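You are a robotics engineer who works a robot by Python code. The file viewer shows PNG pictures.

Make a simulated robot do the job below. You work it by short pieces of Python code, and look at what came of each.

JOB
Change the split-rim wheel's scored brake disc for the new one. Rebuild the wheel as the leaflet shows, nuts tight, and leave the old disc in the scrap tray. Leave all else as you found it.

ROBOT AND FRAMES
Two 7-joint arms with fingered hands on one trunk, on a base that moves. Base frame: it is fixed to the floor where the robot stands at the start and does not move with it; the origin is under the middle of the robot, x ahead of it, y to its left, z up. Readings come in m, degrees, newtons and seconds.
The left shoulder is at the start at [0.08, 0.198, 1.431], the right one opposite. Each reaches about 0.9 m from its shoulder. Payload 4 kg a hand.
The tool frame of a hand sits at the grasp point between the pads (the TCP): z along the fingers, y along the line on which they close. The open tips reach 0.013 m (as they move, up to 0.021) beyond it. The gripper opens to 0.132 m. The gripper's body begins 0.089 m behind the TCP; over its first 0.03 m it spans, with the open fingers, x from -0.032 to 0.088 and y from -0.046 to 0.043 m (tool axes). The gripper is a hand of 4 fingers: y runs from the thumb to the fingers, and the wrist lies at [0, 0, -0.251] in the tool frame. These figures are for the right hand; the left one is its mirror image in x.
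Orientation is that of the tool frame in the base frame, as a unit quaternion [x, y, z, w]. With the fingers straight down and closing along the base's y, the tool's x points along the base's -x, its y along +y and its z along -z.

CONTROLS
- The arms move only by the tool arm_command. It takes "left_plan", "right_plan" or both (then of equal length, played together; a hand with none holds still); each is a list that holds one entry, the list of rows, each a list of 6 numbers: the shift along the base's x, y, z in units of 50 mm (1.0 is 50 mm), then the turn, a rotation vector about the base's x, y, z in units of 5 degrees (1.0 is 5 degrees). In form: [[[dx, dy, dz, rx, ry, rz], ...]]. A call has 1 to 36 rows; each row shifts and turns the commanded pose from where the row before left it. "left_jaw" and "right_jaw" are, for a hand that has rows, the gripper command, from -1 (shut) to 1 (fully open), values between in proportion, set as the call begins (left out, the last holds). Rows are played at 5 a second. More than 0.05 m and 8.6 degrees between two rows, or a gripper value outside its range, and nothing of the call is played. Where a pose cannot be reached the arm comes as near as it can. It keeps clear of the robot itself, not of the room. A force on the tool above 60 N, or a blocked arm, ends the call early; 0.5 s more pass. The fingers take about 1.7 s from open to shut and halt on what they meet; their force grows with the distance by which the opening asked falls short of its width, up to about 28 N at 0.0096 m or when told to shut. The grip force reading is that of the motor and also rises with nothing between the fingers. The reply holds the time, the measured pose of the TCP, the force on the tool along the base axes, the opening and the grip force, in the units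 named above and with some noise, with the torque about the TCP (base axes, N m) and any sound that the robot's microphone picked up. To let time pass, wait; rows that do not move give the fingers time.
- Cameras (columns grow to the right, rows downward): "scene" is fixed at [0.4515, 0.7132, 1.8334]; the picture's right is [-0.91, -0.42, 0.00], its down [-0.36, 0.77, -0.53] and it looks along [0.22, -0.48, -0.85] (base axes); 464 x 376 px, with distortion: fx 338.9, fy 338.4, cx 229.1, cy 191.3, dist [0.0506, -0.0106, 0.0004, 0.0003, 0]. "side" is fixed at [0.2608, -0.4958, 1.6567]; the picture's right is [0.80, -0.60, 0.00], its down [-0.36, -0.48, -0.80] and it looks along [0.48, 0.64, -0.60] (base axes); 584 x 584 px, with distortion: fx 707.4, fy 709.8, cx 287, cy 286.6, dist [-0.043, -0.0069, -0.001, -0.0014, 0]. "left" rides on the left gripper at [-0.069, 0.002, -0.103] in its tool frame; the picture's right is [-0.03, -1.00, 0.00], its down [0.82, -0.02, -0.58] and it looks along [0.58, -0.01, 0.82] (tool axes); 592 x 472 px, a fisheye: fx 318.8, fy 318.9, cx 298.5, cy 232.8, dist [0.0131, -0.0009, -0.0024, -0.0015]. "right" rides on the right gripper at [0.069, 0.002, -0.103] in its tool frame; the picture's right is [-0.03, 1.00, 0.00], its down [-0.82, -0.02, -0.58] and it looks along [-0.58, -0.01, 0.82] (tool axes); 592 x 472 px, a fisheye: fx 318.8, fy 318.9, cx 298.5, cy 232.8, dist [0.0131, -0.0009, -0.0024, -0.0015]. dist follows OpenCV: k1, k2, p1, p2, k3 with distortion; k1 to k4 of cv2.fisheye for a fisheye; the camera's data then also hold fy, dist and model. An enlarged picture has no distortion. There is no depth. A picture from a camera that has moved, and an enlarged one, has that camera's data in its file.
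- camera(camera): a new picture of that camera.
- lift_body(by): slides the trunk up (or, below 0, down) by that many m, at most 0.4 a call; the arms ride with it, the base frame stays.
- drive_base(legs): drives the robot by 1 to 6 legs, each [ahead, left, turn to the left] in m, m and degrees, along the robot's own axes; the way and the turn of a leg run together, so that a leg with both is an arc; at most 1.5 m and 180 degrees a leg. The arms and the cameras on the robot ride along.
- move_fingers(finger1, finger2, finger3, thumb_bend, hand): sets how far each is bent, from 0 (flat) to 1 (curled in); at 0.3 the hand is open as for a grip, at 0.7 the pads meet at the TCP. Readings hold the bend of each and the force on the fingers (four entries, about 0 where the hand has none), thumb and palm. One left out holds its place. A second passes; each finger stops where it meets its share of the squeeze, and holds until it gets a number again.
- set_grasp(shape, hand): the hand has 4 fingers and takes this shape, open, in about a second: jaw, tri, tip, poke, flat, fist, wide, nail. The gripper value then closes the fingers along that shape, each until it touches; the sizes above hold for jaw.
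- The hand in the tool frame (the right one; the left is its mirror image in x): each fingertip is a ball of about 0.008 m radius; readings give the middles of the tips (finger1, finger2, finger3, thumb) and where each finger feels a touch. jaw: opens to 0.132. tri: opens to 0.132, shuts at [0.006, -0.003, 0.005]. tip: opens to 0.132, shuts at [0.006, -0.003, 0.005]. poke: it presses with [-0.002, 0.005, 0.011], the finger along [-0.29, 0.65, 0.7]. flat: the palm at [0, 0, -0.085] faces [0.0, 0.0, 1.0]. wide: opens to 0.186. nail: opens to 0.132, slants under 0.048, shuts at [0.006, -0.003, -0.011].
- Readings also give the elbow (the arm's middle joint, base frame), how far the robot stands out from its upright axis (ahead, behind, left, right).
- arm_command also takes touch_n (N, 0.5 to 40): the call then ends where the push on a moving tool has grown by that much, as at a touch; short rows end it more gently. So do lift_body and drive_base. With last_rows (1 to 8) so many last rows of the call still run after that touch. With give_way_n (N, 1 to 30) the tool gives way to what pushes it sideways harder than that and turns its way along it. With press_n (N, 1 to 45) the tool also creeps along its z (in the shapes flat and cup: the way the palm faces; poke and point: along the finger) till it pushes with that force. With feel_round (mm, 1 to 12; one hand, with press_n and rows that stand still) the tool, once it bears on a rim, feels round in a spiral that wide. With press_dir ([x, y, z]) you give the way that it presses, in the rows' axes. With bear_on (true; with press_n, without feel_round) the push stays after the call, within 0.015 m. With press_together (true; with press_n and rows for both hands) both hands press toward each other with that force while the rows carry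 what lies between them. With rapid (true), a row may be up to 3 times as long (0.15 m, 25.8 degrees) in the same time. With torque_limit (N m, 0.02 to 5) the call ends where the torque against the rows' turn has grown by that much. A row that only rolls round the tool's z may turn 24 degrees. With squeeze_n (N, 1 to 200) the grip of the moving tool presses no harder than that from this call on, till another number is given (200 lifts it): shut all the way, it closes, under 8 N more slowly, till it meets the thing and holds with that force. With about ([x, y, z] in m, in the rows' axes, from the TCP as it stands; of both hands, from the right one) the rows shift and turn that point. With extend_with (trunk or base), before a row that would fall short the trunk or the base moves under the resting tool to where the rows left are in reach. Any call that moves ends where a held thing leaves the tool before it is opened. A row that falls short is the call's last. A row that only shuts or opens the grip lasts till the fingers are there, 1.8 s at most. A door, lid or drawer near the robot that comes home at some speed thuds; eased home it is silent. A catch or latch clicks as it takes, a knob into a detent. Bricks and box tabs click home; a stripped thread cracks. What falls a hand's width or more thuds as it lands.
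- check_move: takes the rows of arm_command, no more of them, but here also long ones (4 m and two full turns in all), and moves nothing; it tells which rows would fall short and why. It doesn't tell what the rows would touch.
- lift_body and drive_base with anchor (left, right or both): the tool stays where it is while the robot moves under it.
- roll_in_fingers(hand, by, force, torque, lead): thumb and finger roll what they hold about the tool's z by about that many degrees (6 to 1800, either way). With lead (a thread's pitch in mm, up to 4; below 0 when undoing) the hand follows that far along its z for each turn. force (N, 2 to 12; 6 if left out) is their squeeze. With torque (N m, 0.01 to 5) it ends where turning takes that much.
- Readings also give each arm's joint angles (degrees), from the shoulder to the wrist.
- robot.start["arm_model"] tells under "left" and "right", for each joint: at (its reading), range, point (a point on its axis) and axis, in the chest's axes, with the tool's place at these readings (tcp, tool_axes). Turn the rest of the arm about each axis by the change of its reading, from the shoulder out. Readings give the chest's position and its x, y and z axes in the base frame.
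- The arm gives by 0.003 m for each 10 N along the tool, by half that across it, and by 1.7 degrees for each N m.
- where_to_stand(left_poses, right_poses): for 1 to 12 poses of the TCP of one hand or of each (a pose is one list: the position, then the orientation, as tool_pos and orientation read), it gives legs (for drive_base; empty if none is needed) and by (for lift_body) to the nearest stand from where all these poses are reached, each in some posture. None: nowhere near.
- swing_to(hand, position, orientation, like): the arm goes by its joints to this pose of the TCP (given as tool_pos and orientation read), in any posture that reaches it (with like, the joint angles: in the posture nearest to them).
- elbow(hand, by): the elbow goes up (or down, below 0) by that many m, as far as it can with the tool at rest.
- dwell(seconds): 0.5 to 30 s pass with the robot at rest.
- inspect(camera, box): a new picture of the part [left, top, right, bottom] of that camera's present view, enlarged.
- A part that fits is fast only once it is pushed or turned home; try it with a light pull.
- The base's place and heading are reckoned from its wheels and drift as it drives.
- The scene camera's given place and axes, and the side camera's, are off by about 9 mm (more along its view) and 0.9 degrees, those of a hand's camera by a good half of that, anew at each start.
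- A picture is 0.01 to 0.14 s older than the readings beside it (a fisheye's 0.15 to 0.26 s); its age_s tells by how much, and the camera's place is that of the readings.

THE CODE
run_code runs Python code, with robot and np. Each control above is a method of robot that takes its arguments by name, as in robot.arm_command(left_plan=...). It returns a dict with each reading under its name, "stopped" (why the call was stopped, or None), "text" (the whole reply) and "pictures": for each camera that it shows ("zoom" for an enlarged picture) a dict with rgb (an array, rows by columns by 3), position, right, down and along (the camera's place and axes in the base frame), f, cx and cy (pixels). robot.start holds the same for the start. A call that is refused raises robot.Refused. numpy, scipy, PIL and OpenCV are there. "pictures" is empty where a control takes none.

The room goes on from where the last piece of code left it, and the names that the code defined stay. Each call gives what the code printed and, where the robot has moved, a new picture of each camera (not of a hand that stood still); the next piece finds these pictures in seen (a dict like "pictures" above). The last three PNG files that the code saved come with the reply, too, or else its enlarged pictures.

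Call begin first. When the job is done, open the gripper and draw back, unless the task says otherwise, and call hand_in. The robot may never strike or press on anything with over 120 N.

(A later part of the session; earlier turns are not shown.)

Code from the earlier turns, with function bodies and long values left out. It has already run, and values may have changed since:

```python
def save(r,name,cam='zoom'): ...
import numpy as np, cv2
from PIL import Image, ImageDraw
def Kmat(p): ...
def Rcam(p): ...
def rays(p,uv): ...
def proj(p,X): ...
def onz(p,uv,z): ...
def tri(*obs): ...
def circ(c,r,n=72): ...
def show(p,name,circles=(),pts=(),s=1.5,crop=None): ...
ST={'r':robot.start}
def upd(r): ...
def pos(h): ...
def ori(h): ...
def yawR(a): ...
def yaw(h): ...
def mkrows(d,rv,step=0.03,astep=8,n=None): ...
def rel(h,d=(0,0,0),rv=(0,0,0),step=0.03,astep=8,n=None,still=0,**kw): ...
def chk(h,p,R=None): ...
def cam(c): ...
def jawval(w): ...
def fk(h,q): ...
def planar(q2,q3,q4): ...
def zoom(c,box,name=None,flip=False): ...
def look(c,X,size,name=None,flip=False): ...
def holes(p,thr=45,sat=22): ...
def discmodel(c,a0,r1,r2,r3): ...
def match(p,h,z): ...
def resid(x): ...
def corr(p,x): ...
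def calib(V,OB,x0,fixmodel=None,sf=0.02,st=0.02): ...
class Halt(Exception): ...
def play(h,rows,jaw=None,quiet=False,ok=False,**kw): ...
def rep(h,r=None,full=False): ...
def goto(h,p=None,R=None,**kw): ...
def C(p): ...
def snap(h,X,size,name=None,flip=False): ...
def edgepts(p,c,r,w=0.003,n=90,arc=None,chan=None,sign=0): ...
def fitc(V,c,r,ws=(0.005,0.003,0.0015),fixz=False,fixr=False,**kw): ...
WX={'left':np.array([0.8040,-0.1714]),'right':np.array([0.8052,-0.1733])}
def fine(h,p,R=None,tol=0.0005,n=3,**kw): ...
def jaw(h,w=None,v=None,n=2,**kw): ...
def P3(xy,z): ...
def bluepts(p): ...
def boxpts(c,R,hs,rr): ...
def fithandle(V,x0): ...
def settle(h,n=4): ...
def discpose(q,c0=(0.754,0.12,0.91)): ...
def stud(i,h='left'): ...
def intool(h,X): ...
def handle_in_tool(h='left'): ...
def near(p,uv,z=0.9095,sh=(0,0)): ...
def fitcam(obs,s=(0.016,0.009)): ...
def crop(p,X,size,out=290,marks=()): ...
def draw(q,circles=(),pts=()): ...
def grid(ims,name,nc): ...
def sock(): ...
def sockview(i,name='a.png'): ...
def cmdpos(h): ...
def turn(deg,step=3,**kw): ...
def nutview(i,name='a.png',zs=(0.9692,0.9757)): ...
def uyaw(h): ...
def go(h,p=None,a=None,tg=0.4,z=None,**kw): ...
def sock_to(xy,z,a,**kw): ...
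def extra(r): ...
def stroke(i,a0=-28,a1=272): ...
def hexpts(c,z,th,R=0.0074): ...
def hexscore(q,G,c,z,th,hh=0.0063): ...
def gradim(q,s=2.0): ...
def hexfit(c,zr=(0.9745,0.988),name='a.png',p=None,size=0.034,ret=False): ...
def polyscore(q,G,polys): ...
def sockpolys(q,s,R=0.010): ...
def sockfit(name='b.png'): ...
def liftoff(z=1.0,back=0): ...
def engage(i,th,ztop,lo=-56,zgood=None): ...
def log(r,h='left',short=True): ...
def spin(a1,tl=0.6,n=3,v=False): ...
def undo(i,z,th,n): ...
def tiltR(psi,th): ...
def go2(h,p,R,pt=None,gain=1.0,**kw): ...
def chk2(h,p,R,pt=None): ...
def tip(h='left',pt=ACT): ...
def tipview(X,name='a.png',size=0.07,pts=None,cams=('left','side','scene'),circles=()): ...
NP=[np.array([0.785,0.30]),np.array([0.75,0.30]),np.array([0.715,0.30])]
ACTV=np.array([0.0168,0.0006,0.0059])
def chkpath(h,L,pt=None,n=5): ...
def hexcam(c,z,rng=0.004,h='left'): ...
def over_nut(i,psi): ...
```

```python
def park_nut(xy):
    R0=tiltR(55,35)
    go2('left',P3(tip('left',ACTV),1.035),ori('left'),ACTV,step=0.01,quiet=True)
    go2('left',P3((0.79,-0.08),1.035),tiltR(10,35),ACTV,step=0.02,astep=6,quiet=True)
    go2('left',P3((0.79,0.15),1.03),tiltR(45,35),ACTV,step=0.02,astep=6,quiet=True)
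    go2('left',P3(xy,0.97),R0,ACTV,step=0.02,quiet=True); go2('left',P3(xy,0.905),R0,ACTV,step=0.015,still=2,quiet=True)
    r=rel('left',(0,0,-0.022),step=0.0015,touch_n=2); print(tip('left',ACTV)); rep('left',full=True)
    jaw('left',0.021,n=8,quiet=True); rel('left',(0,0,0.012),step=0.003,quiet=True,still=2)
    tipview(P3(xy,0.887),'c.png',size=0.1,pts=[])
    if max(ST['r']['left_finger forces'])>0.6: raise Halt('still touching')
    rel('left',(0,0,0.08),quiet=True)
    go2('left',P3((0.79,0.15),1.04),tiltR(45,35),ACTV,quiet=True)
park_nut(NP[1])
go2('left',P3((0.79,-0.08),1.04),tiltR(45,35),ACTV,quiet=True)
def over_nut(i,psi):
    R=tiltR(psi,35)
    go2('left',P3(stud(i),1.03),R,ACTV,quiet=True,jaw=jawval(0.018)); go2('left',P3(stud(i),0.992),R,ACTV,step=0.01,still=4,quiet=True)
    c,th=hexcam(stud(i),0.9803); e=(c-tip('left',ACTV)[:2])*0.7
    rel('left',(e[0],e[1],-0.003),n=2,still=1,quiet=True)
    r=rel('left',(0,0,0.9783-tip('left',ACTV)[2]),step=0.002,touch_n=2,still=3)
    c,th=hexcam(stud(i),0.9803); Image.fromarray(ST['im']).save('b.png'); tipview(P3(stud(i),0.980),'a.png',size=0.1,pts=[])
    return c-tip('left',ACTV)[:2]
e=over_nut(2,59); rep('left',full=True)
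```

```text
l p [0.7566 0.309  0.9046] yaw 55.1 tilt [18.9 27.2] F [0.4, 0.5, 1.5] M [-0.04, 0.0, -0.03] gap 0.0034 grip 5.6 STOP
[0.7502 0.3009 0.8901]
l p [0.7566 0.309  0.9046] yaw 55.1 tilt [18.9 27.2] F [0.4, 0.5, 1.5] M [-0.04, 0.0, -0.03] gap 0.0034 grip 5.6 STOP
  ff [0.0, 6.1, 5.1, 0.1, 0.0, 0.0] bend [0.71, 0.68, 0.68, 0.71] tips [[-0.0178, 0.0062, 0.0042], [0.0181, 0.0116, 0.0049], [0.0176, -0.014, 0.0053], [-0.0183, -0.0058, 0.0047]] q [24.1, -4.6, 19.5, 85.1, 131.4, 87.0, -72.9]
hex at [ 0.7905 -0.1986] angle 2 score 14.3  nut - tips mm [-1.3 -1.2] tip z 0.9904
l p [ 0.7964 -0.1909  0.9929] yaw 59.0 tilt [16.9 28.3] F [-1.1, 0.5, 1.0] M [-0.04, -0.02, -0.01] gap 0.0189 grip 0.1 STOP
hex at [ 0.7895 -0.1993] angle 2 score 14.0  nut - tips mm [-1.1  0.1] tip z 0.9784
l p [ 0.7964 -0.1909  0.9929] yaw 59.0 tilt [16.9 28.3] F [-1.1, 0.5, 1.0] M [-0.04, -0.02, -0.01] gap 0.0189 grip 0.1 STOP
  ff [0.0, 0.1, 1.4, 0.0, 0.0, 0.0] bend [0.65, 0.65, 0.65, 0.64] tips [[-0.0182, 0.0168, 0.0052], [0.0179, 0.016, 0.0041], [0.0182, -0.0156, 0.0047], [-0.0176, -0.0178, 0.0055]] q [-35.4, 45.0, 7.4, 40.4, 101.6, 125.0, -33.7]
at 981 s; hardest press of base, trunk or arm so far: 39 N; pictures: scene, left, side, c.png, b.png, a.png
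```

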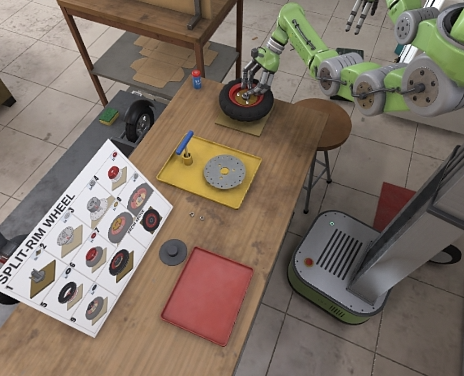

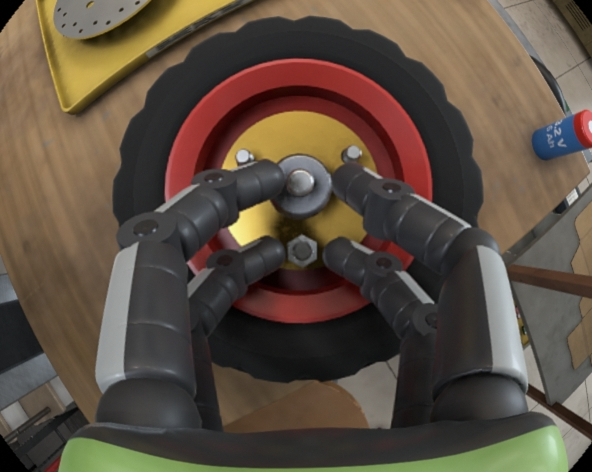

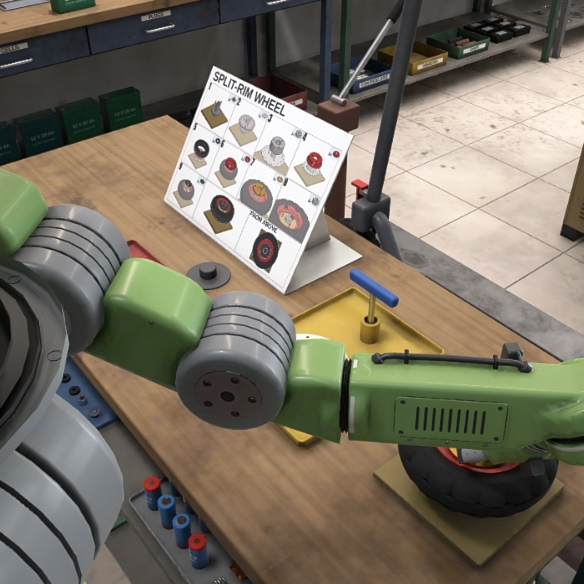

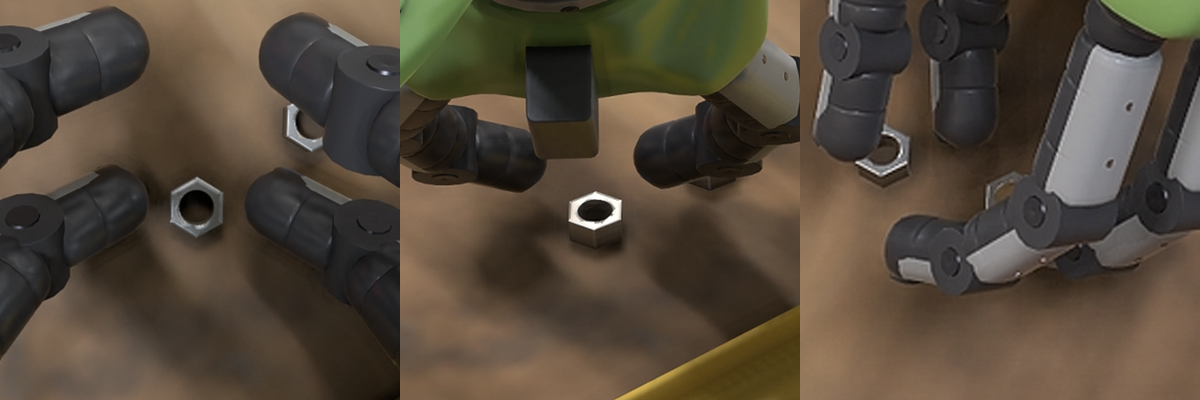

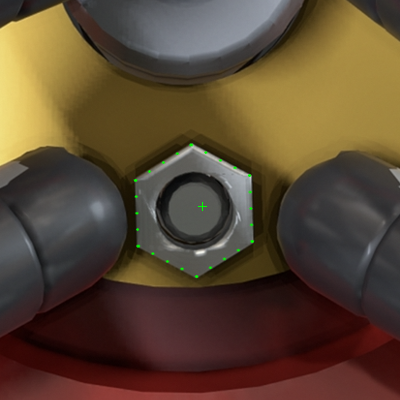

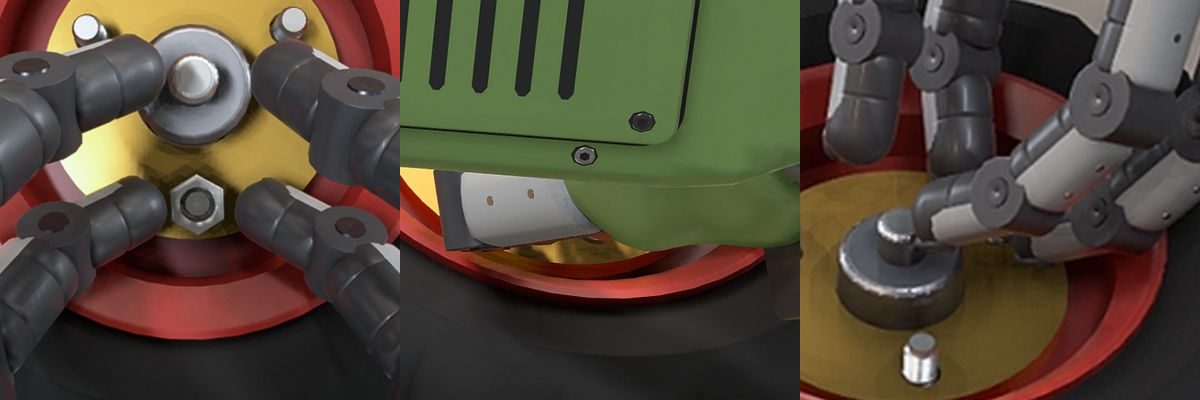

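```python
rel('left',(-0.0006,0.0002,0.0005),n=1,still=2,quiet=True)
jaw('left',v=-1,squeeze_n=6,n=10); rep('left',full=True)
r=rel('left',(0,0,0.012),step=0.001,touch_n=3); rep('left',full=True)
tipview(tip(),'b.png',pts=[],cams=('left','scene'))
ff=ST['r']['left_finger forces']
if not r['stopped'] and ff[1]>3 and ff[2]>3:
    park_nut(NP[2])
    go2('left',[0.78,-0.10,1.07],yawR(60),quiet=True,jaw=1,squeeze_n=200); go('left',[0.80,-0.172,1.05],90,still=4)
```

```text
l p [ 0.796  -0.1904  0.9951] yaw 59.0 tilt [16.9 28.3] F [-0.4, 0.6, 0.0] M [-0.01, -0.02, -0.03] gap 0.0013 grip 6.0 
l p [ 0.796  -0.1904  0.9951] yaw 59.0 tilt [16.9 28.3] F [-0.4, 0.6, 0.0] M [-0.01, -0.02, -0.03] gap 0.0013 grip 6.0 
  ff [0.1, 5.8, 5.6, 0.0, 0.0, 0.0] bend [0.71, 0.68, 0.68, 0.7] tips [[-0.0181, 0.0047, 0.0047], [0.0184, 0.0127, 0.0053], [0.0185, -0.0114, 0.0046], [-0.0185, -0.0065, 0.0048]] q [-35.4, 44.7, 7.8, 40.6, 101.3, 125.5, -34.1]
l p [ 0.7956 -0.1904  1.0063] yaw 59.0 tilt [16.9 28.3] F [-0.8, 0.0, -1.2] M [0.0, 0.0, 0.03] gap 0.0003 grip 5.5 
l p [ 0.7956 -0.1904  1.0063] yaw 59.0 tilt [16.9 28.3] F [-0.8, 0.0, -1.2] M [0.0, 0.0, 0.03] gap 0.0003 grip 5.5 
  ff [0.0, 5.1, 4.2, 0.0, 0.0, 0.1] bend [0.71, 0.69, 0.71, 0.7] tips [[-0.0181, 0.0047, 0.0047], [0.0177, 0.009, 0.0041], [0.0182, -0.0068, 0.0033], [-0.0185, -0.0065, 0.0048]] q [-35.4, 43.9, 9.7, 41.3, 99.5, 128.0, -36.7]
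l p [0.7213 0.3081 0.9087] yaw 55.2 tilt [18.7 27.4] F [-0.4, -0.3, 1.5] M [0.0, 0.01, 0.02] gap 0.0007 grip 6.1 STOP
[0.7149 0.3    0.8942]
l p [0.7213 0.3081 0.9087] yaw 55.2 tilt [18.7 27.4] F [-0.4, -0.3, 1.5] M [0.0, 0.01, 0.02] gap 0.0007 grip 6.1 STOP
  ff [0.0, 5.8, 4.6, 0.1, 0.1, 0.0] bend [0.71, 0.69, 0.71, 0.7] tips [[-0.0181, 0.0047, 0.0047], [0.0177, 0.009, 0.0041], [0.0182, -0.0068, 0.0033], [-0.0185, -0.0065, 0.0048]] q [25.2, -13.1, 25.1, 88.6, 131.4, 87.5, -74.4]
l p [ 0.8    -0.1731  1.0498] yaw 89.8 tilt [ 0.1 -0.1] F [-0.7, 1.0, 0.5] M [-0.02, -0.01, -0.03] gap 0.1304 grip 0.1
at 1013 s; hardest press of base, trunk or arm so far: 39 N; pictures: scene, left, side, b.png, c.png
```

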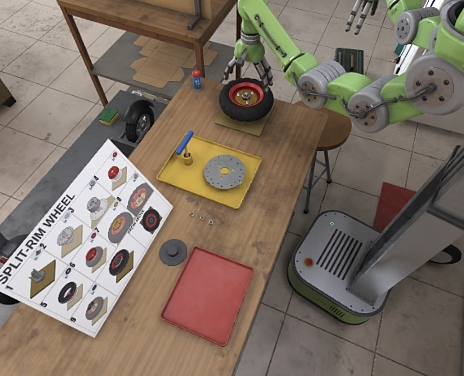

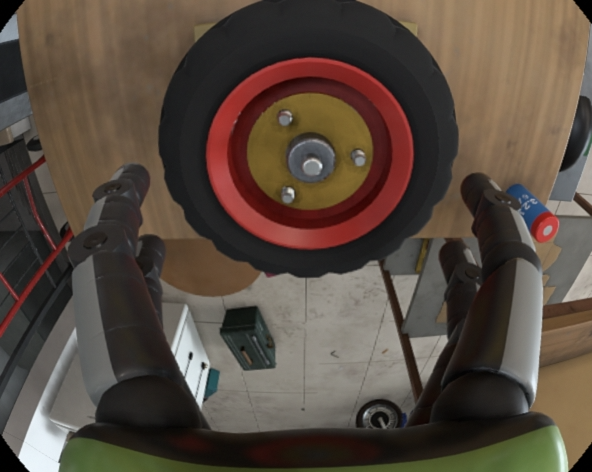

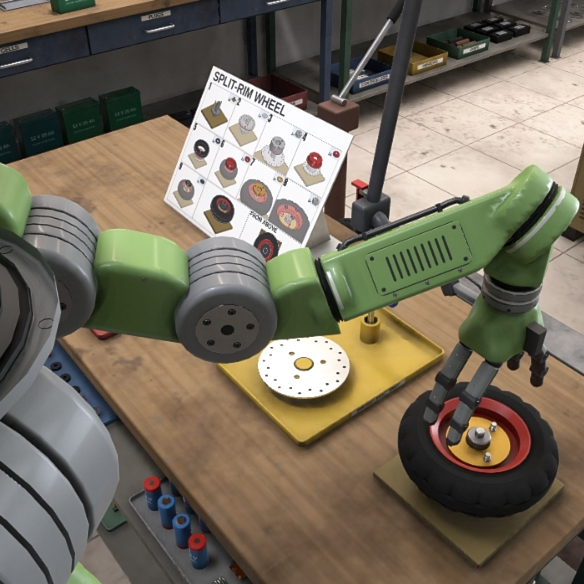

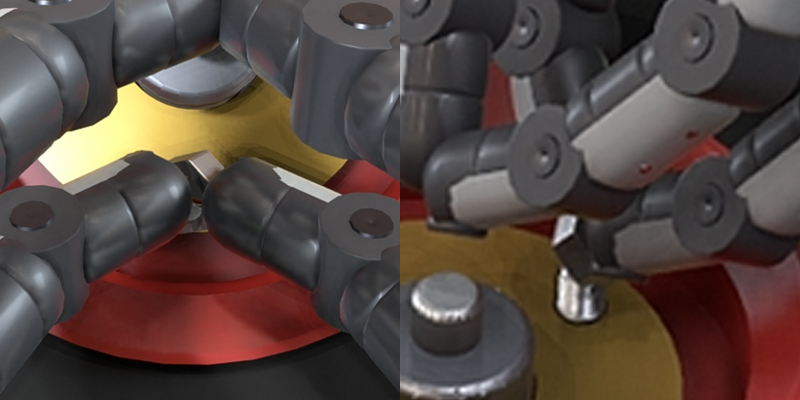

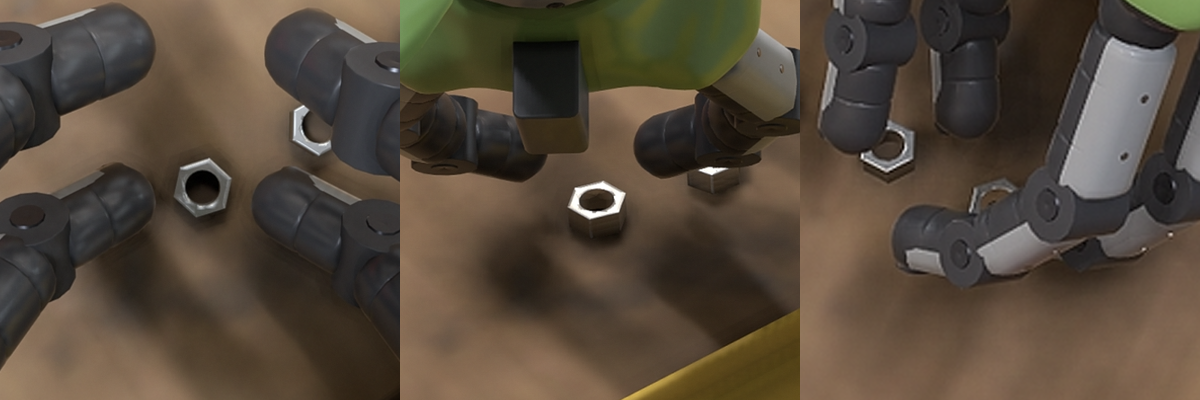

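```python
go('left',[0.80,0.05,1.08],130,quiet=True); go('left',[0.76,0.33,1.08],180,quiet=True)
go('right',[0.68,-0.45,1.08],0,quiet=True); go('right',[0.78,-0.20,1.08],0,quiet=True)
RV=[]
for a in (0,90,160,-80):
    go('right',[0.805,-0.173,1.045],a,still=6); RV.append(snap('right',P3(WX['right'],0.97),0.24))
    print(fitc(RV[-1:],[0.805,-0.173,0.9692],0.040,ws=(0.005,0.002,0.001),chan=(0,1,0),sign=-1,fixr=True), fitc(RV[-1:],[0.805,-0.173,0.9855],0.062,ws=(0.005,0.002,0.001),chan=(1,-1,0),sign=-1,fixr=True))
print(fitc(RV,[0.805,-0.173,0.9692],0.040,ws=(0.005,0.002,0.001),chan=(0,1,0),sign=-1),fitc(RV,[0.805,-0.173,0.9855],0.062,ws=(0.005,0.002,0.001),chan=(1,-1,0),sign=-1))
print('sidewall',fitc(RV,[0.805,-0.173,0.983],0.080,ws=(0.005,0.003,0.002)))
rep('right',full=True)
Image.fromarray(RV[0]['rgb']).save('a.png')
```

```text
r p [ 0.8047 -0.1721  1.0443] yaw -0.1 tilt [ 0.1 -0.1] F [-0.5, 0.0, 0.9] M [0.0, -0.01, 0.02] gap 0.1309 grip 0.1 
(array([ 0.8038, -0.1734,  0.9693,  0.04  ]), 0.06, [89]) (array([ 0.8036, -0.1733,  0.9855,  0.062 ]), 0.08, [90])
r p [ 0.8055 -0.1724  1.0439] yaw 90.2 tilt [ 0.  -0.5] F [-0.6, -0.4, 0.6] M [0.01, 0.03, 0.04] gap 0.1309 grip 0.1 
(array([ 0.8046, -0.1749,  0.9708,  0.04  ]), 0.08, [90]) (array([ 0.8043, -0.1748,  0.9869,  0.062 ]), 0.07, [90])
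r p [ 0.8043 -0.1733  1.0445] yaw 160.1 tilt [-0.2 -0.1] F [0.8, 0.0, 0.2] M [-0.03, -0.01, 0.02] gap 0.1309 grip 0.0 
(array([ 0.805 , -0.1752,  0.9705,  0.04  ]), 0.08, [90]) (array([ 0.8047, -0.1751,  0.9864,  0.062 ]), 0.07, [90])
r p [ 0.8058 -0.174   1.0433] yaw -80.0 tilt [-0.2 -0.1] F [0.6, 0.5, 0.7] M [0.01, 0.02, 0.0] gap 0.1309 grip 0.1 
(array([ 0.8057, -0.1728,  0.9706,  0.04  ]), 0.08, [90]) (array([ 0.8055, -0.1728,  0.9866,  0.062 ]), 0.08, [90])
(array([ 0.8047, -0.1736,  0.9678,  0.0406]), 0.23, [89, 90, 50, 55]) (array([ 0.8044, -0.1737,  0.9844,  0.0629]), 0.27, [79, 90, 60, 51])
sidewall (array([ 0.8042, -0.1744,  0.9863,  0.0789]), 0.42, [74, 77, 70, 72])
r p [ 0.8058 -0.174   1.0433] yaw -80.0 tilt [-0.2 -0.1] F [0.6, 0.5, 0.7] M [0.01, 0.02, 0.0] gap 0.1309 grip 0.1 
  ff [0.1, 0.0, 0.0, 0.0, 0.0, 0.1] bend [0.3, 0.3, 0.3, 0.3] tips [[0.0184, 0.0737, 0.0045], [-0.0179, 0.0737, 0.0052], [-0.0178, -0.0735, 0.0057], [0.0177, -0.0737, 0.0058]] q [-21.6, 40.9, 14.9, 52.4, 126.9, 138.7, 128.7]
at 1039 s; hardest press of base, trunk or arm so far: 39 N; pictures: scene, right, left, side, a.png
```

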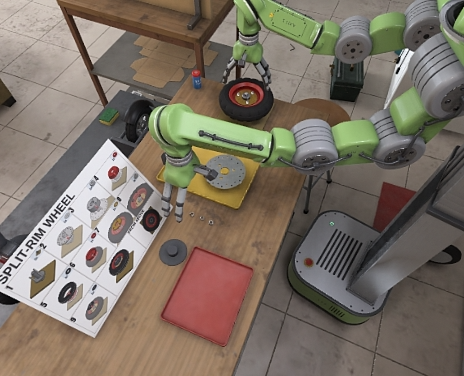

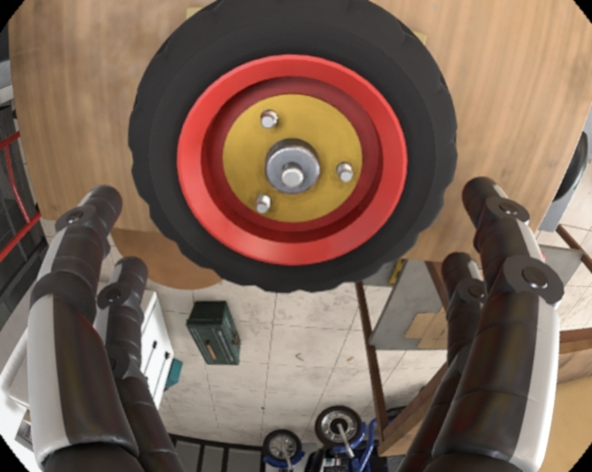

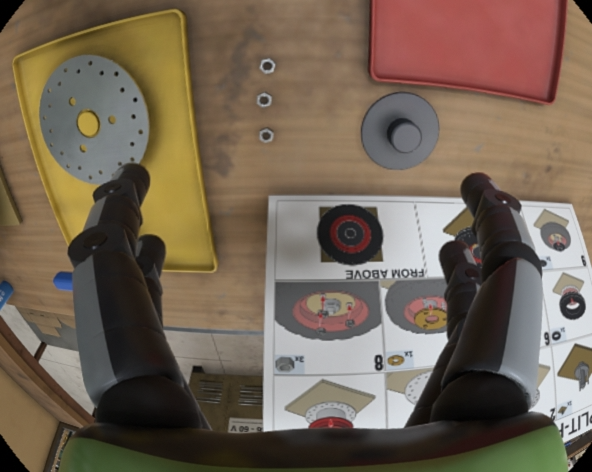

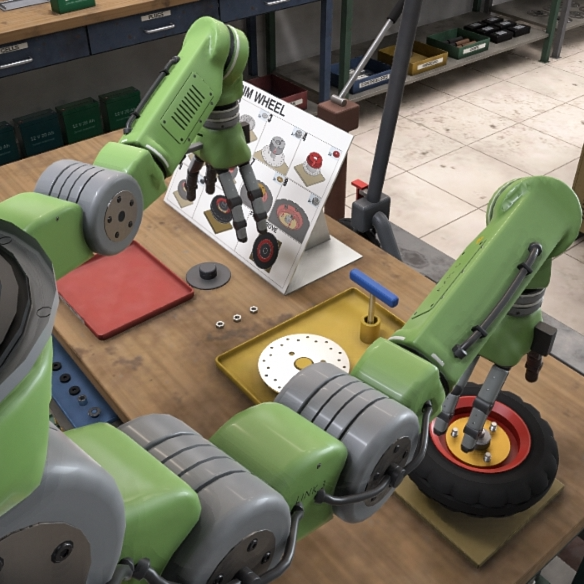

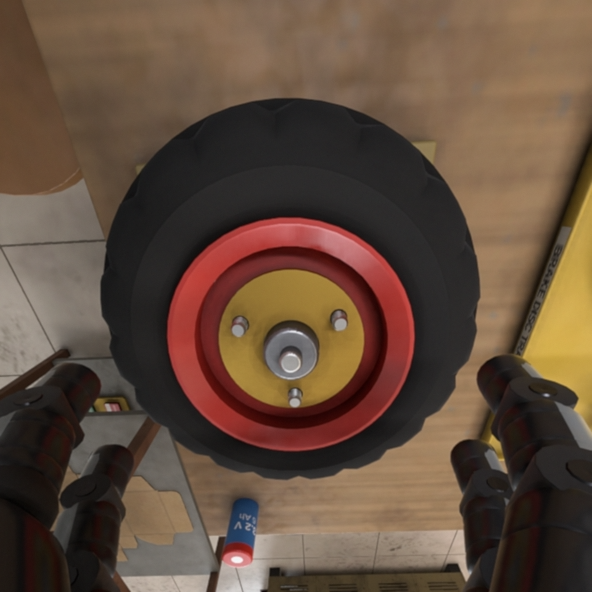

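```python
WX['right']=np.array([0.8047,-0.1740])
go('right',P3(WX['right'],1.03),90,quiet=True); go('right',P3(WX['right'],1.008),90,step=0.01,still=2)
r=rel('right',(0,0,-0.02),step=0.0015,touch_n=3); play('right',[[0]*6]*4,press_n=4); rep('right',full=True)
X=P3(WX['right']-[0.07,0],0.988)
grid([crop(snap('side',X,0.11),X,0.08,500)['rgb'],crop(snap('scene',X,0.25),X,0.08,500)['rgb']],'a.png',2)
X=P3(WX['right'],0.988); snap('left',X,0.25,'b.png',True);
```

```text
r p [ 0.8068 -0.1748  1.0072] yaw 90.1 tilt [-0.2 -0.4] F [-1.2, 0.3, 0.7] M [-0.01, 0.0, 0.02] gap 0.1309 grip 0.1 
r p [ 0.806  -0.1747  0.9979] yaw 90.1 tilt [-0.2 -0.4] F [-0.2, -0.2, 1.0] M [0.03, 0.01, -0.02] gap 0.131 grip 0.1 STOP
r p [ 0.8041 -0.1738  0.9966] yaw 90.1 tilt [-0.1 -0.2] F [-0.6, -0.4, 3.5] M [0.06, 0.0, -0.02] gap 0.1309 grip 0.1 
r p [ 0.8041 -0.1738  0.9966] yaw 90.1 tilt [-0.1 -0.2] F [-0.6, -0.4, 3.5] M [0.06, 0.0, -0.02] gap 0.1309 grip 0.1 
  ff [0.9, 1.2, 1.1, 0.0, 0.7, 0.0] bend [0.3, 0.29, 0.3, 0.3] tips [[0.0184, 0.0737, 0.0045], [-0.0186, 0.0751, 0.0057], [-0.0178, -0.0735, 0.0057], [0.0177, -0.0737, 0.0058]] q [-21.5, 35.2, 27.3, 34.1, 139.5, 119.0, -28.8]
at 1050 s; hardest press of base, trunk or arm so far: 39 N; pictures: scene, right, side, a.png, b.png
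```

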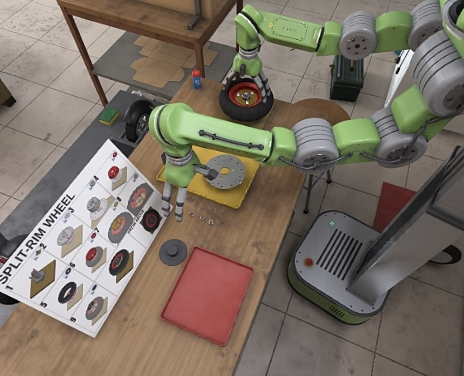

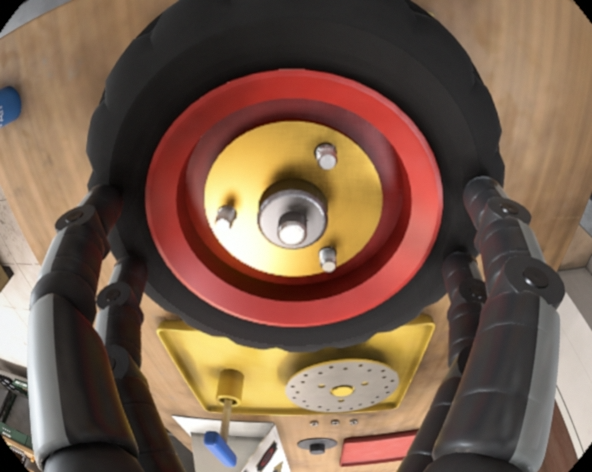

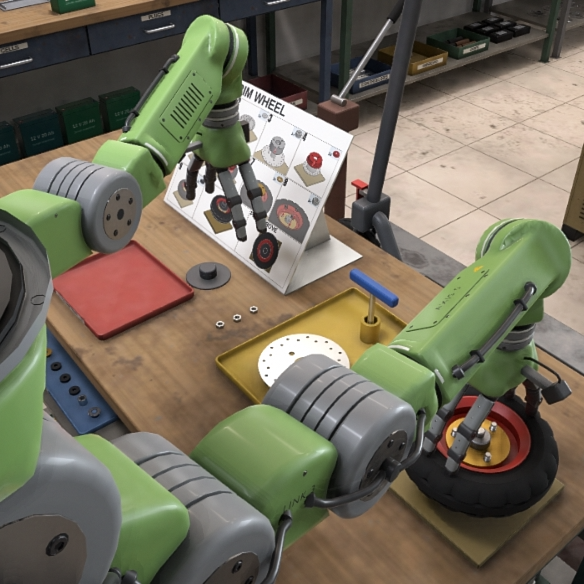

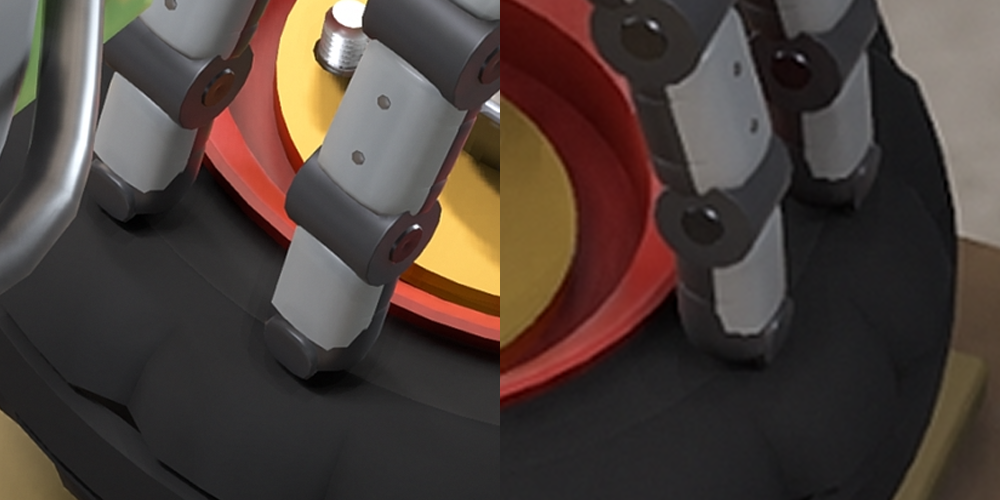

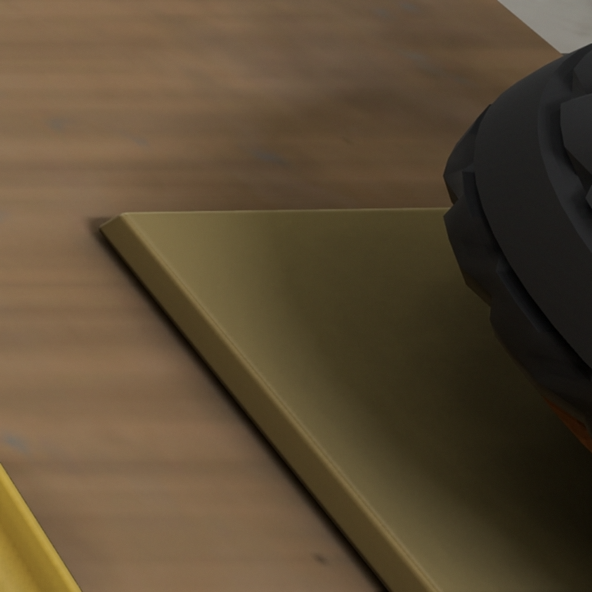

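```python
rel('right',(0,0,-0.002),n=2,quiet=True)
jaw('right',0.104,squeeze_n=15,n=8); rep('right',full=True)
X=P3(WX['right']-[0.06,0],0.988)
ims=[crop(snap('side',X,0.11),X,0.08,500)['rgb'],crop(snap('scene',X,0.25),X,0.08,500)['rgb']]
r=rel('right',(0,0,0.009),step=0.001,still=3); rep('right',full=True)
ims+=[crop(snap('side',X,0.11),X,0.08,500)['rgb'],crop(snap('scene',X,0.25),X,0.08,500)['rgb']]
grid(ims,'a.png',2)
```

```text
r p [ 0.8047 -0.1734  0.9968] yaw 89.5 tilt [0.2 0.2] F [0.9, 0.3, 5.2] M [0.0, 0.1, 0.02] gap 0.101 grip 1.6 
r p [ 0.8047 -0.1734  0.9968] yaw 89.5 tilt [0.2 0.2] F [0.9, 0.3, 5.2] M [0.0, 0.1, 0.02] gap 0.101 grip 1.6 
  ff [2.3, 2.0, 1.7, 0.0, 0.5, 0.1] bend [0.4, 0.4, 0.4, 0.4] tips [[0.0178, 0.0586, 0.0063], [-0.0175, 0.0578, 0.0063], [-0.0185, -0.0568, 0.0056], [0.0193, -0.0578, 0.0049]] q [-21.4, 35.5, 27.0, 34.2, 140.0, 118.6, -28.3]
  > stopped in row 8 (right hand): the held thing left the tool; the commanded pose is now the measured one
r p [ 0.8052 -0.1742  0.9988] yaw 89.5 tilt [0. 0.] F [-0.3, 0.7, -0.3] M [0.01, 0.01, 0.0] gap 0.1037 grip 0.1 STOP
  ff [0.1, 0.0, 0.1, 0.1, 0.0, 0.0] bend [0.39, 0.39, 0.39, 0.39] tips [[0.0179, 0.06, 0.0059], [-0.0182, 0.0598, 0.0057], [-0.0186, -0.0585, 0.0055], [0.0192, -0.0599, 0.0047]] q [-21.4, 34.7, 27.9, 34.6, 139.5, 119.7, -28.8]
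Traceback (most recent call last):
  File "code82", line 6, in <module>
    r=rel('right',(0,0,0.009),step=0.001,still=3); rep('right',full=True)
  File "code24", line 10, in play
    if bad: rep(h,r,True); raise Halt(str(r['stopped']))
                           ^^^^^^^^^^^^^^^^^^^^^^^^^^^^^
Halt: stopped in row 8 (right hand): the held thing left the tool; the commanded pose is now the measured one
at 1054 s; hardest press of base, trunk or arm so far: 39 N; pictures: scene, right, side, 1585_zoom.png, 1587_zoom.png
```

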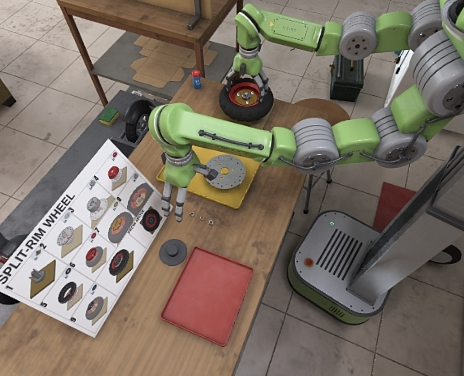

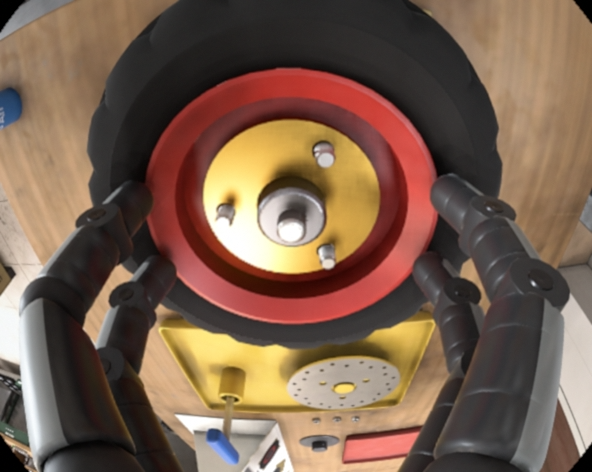

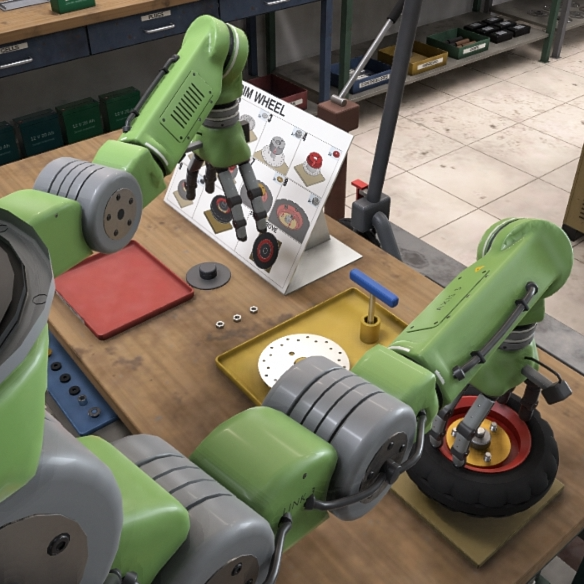

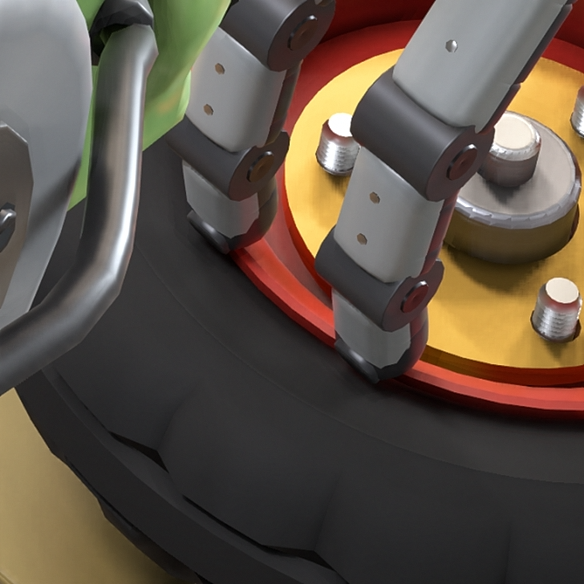

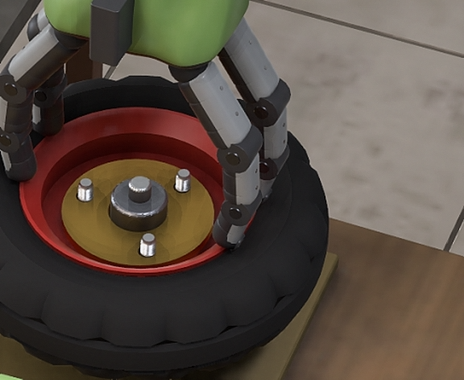

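```python
jaw('right',0.122,n=4,quiet=True)
r=rel('right',(0,0,-0.008),step=0.001,touch_n=4,quiet=True); rel('right',(0,0,-0.003),n=2,still=2)
for w in (0.100,0.094,0.088):
    jaw('right',w,squeeze_n=15,n=4); rep('right',full=True)
X=P3(WX['right']-[0.06,0],0.988)
ims=[crop(snap('side',X,0.11),X,0.08,500)['rgb'],crop(snap('scene',X,0.25),X,0.08,500)['rgb']]
grid(ims,'a.png',2)
```

```text
r p [ 0.8062 -0.1756  0.9964] yaw 89.5 tilt [0. 0.] F [1.1, 0.1, 2.5] M [-0.03, 0.08, 0.0] gap 0.1219 grip 0.2 
r p [ 0.8048 -0.1751  0.9967] yaw 89.5 tilt [-0.2  0.2] F [-1.1, -0.8, 4.9] M [-0.02, 0.11, -0.04] gap 0.103 grip 11.8 
r p [ 0.8048 -0.1751  0.9967] yaw 89.5 tilt [-0.2  0.2] F [-1.1, -0.8, 4.9] M [-0.02, 0.11, -0.04] gap 0.103 grip 11.8 
  ff [9.0, 10.4, 9.9, 0.1, 6.7, 0.0] bend [0.41, 0.4, 0.4, 0.42] tips [[0.0175, 0.0552, 0.0073], [-0.0176, 0.056, 0.0085], [-0.0186, -0.0572, 0.0069], [0.0192, -0.0545, 0.0066]] q [-21.3, 35.2, 27.4, 34.2, 139.6, 119.5, -28.8]
r p [ 0.8047 -0.1751  0.9967] yaw 89.5 tilt [-0.2  0.1] F [-0.8, -0.2, 4.1] M [-0.03, 0.13, 0.0] gap 0.1029 grip 15.3 
r p [ 0.8047 -0.1751  0.9967] yaw 89.5 tilt [-0.2  0.1] F [-0.8, -0.2, 4.1] M [-0.03, 0.13, 0.0] gap 0.1029 grip 15.3 
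  ff [9.7, 11.3, 10.5, 0.0, 7.8, 0.0] bend [0.41, 0.41, 0.4, 0.42] tips [[0.0175, 0.0552, 0.0073], [-0.0175, 0.0562, 0.0075], [-0.0186, -0.0572, 0.0069], [0.0192, -0.0545, 0.0066]] q [-21.3, 35.2, 27.4, 34.2, 139.6, 119.5, -28.8]
r p [ 0.8047 -0.1751  0.9967] yaw 89.5 tilt [-0.2  0.1] F [-0.8, 0.3, 4.9] M [0.02, 0.15, 0.0] gap 0.1029 grip 14.8 
r p [ 0.8047 -0.1751  0.9967] yaw 89.5 tilt [-0.2  0.1] F [-0.8, 0.3, 4.9] M [0.02, 0.15, 0.0] gap 0.1029 grip 14.8 
  ff [9.6, 11.3, 10.5, 0.1, 7.8, 0.0] bend [0.41, 0.41, 0.4, 0.42] tips [[0.0175, 0.0552, 0.0073], [-0.0175, 0.0562, 0.0075], [-0.0186, -0.0572, 0.0069], [0.0192, -0.0545, 0.0066]] q [-21.3, 35.2, 27.4, 34.2, 139.6, 119.5, -28.8]
at 1063 s; hardest press of base, trunk or arm so far: 39 N; pictures: scene, side, a.png
```

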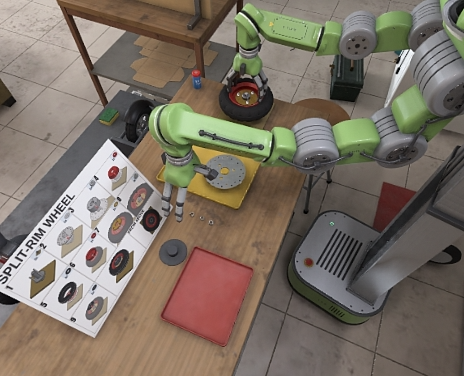

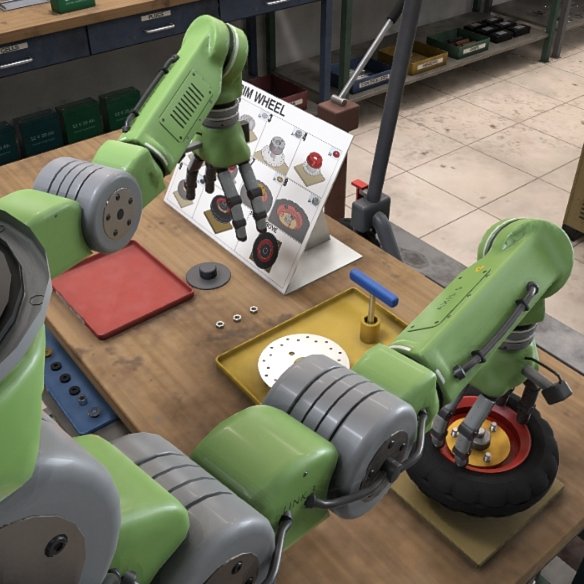

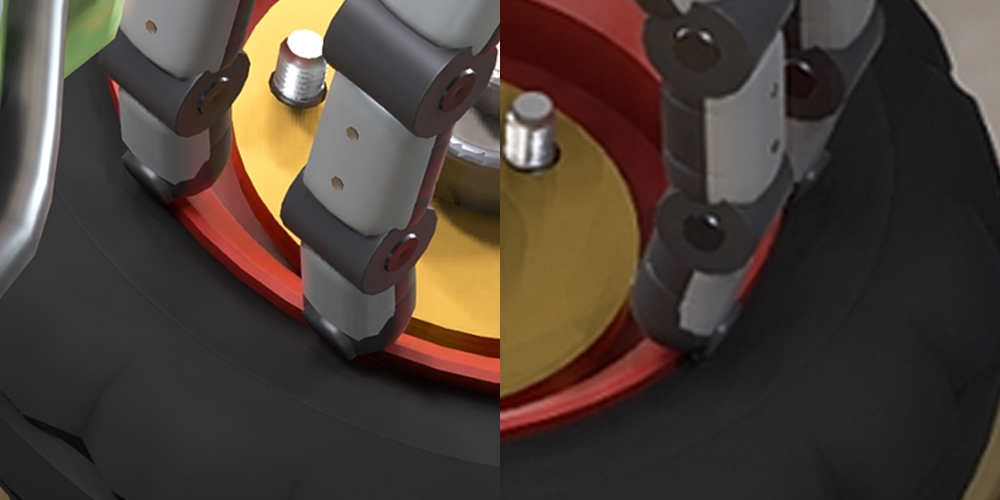

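```python
RIM_GRIP=(pos('right').copy(),ori('right'))
for k in range(3):
    r=rel('right',(0,0,0.004),step=0.001,still=1,ok=True); print('   ',r['right_finger forces'])
    if r['stopped'] or r['right_wrist_force'][2]<-10: break
X=P3(WX['right'],0.985)
grid([crop(snap('side',X,0.17),X,0.16,500)['rgb'],crop(snap('scene',X,0.25),X,0.16,500)['rgb']],'a.png',2)
```

```text
> stopped in row 5 (right hand): the held thing left the tool; the commanded pose is now the measured one
r p [ 0.8026 -0.1748  0.9995] yaw 89.8 tilt [-0.6 -0.2] F [-3.8, 0.5, -0.4] M [-0.04, 0.09, 0.0] gap 0.0987 grip 15.3 STOP
    [8.0, 8.6, 11.6, 0.0, 0.0, 0.0]
at 1065 s; hardest press of base, trunk or arm so far: 39 N; pictures: scene, right, side, a.png
```

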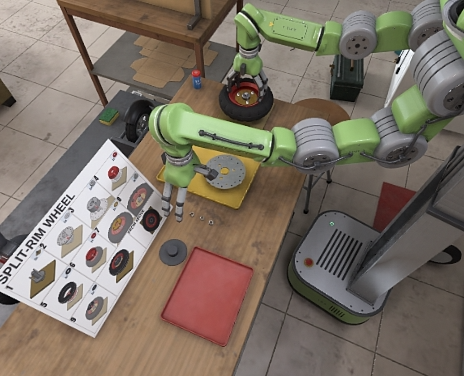

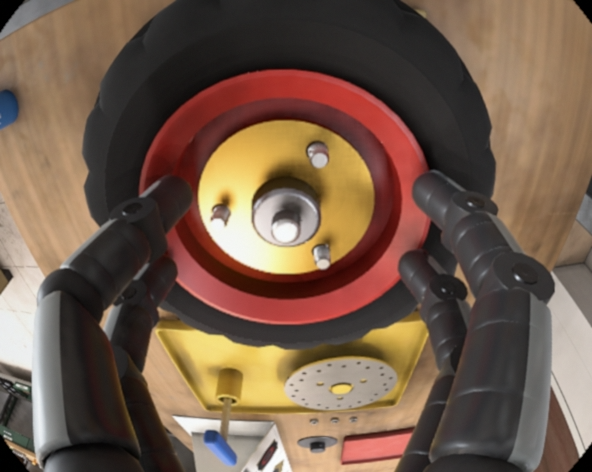

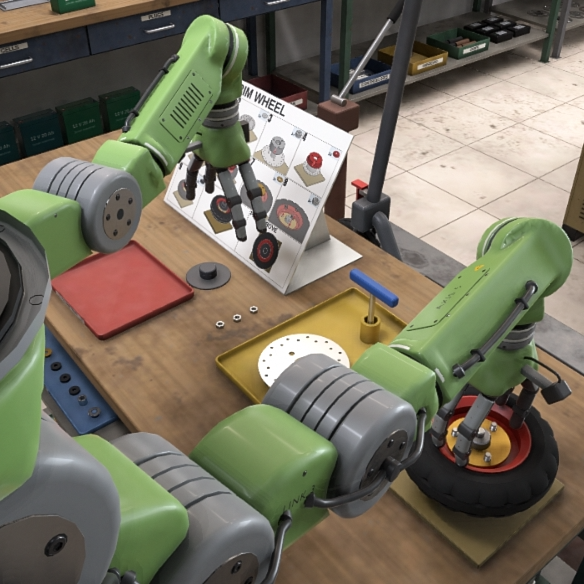

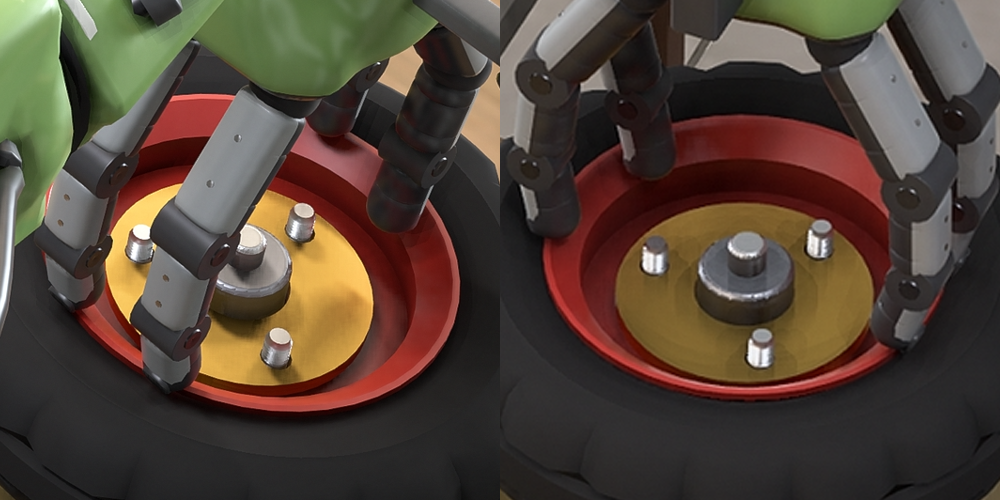

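```python
jaw('right',v=1,squeeze_n=200,n=4,quiet=True); rel('right',(0,0,0.05),step=0.015,quiet=True)
go('right',[0.74,-0.42,1.05],82,quiet=True,still=2)
c=WX['left']; X=P3(c,0.955)
p=snap('side',X,0.24); q=snap('scene',X,0.28)
circs=[(P3(c,0.961),0.100),(P3(c,0.9836),0.078),(P3(c,0.9858),0.062)]
grid([draw(crop(p,X,0.24,580),circs),draw(crop(q,X,0.24,580),circs)],'a.png',2)
snap('right',X,0.22,'b.png',True);
```

```text
at 1073 s; hardest press of base, trunk or arm so far: 39 N; pictures: scene, right, side, a.png, b.png
```

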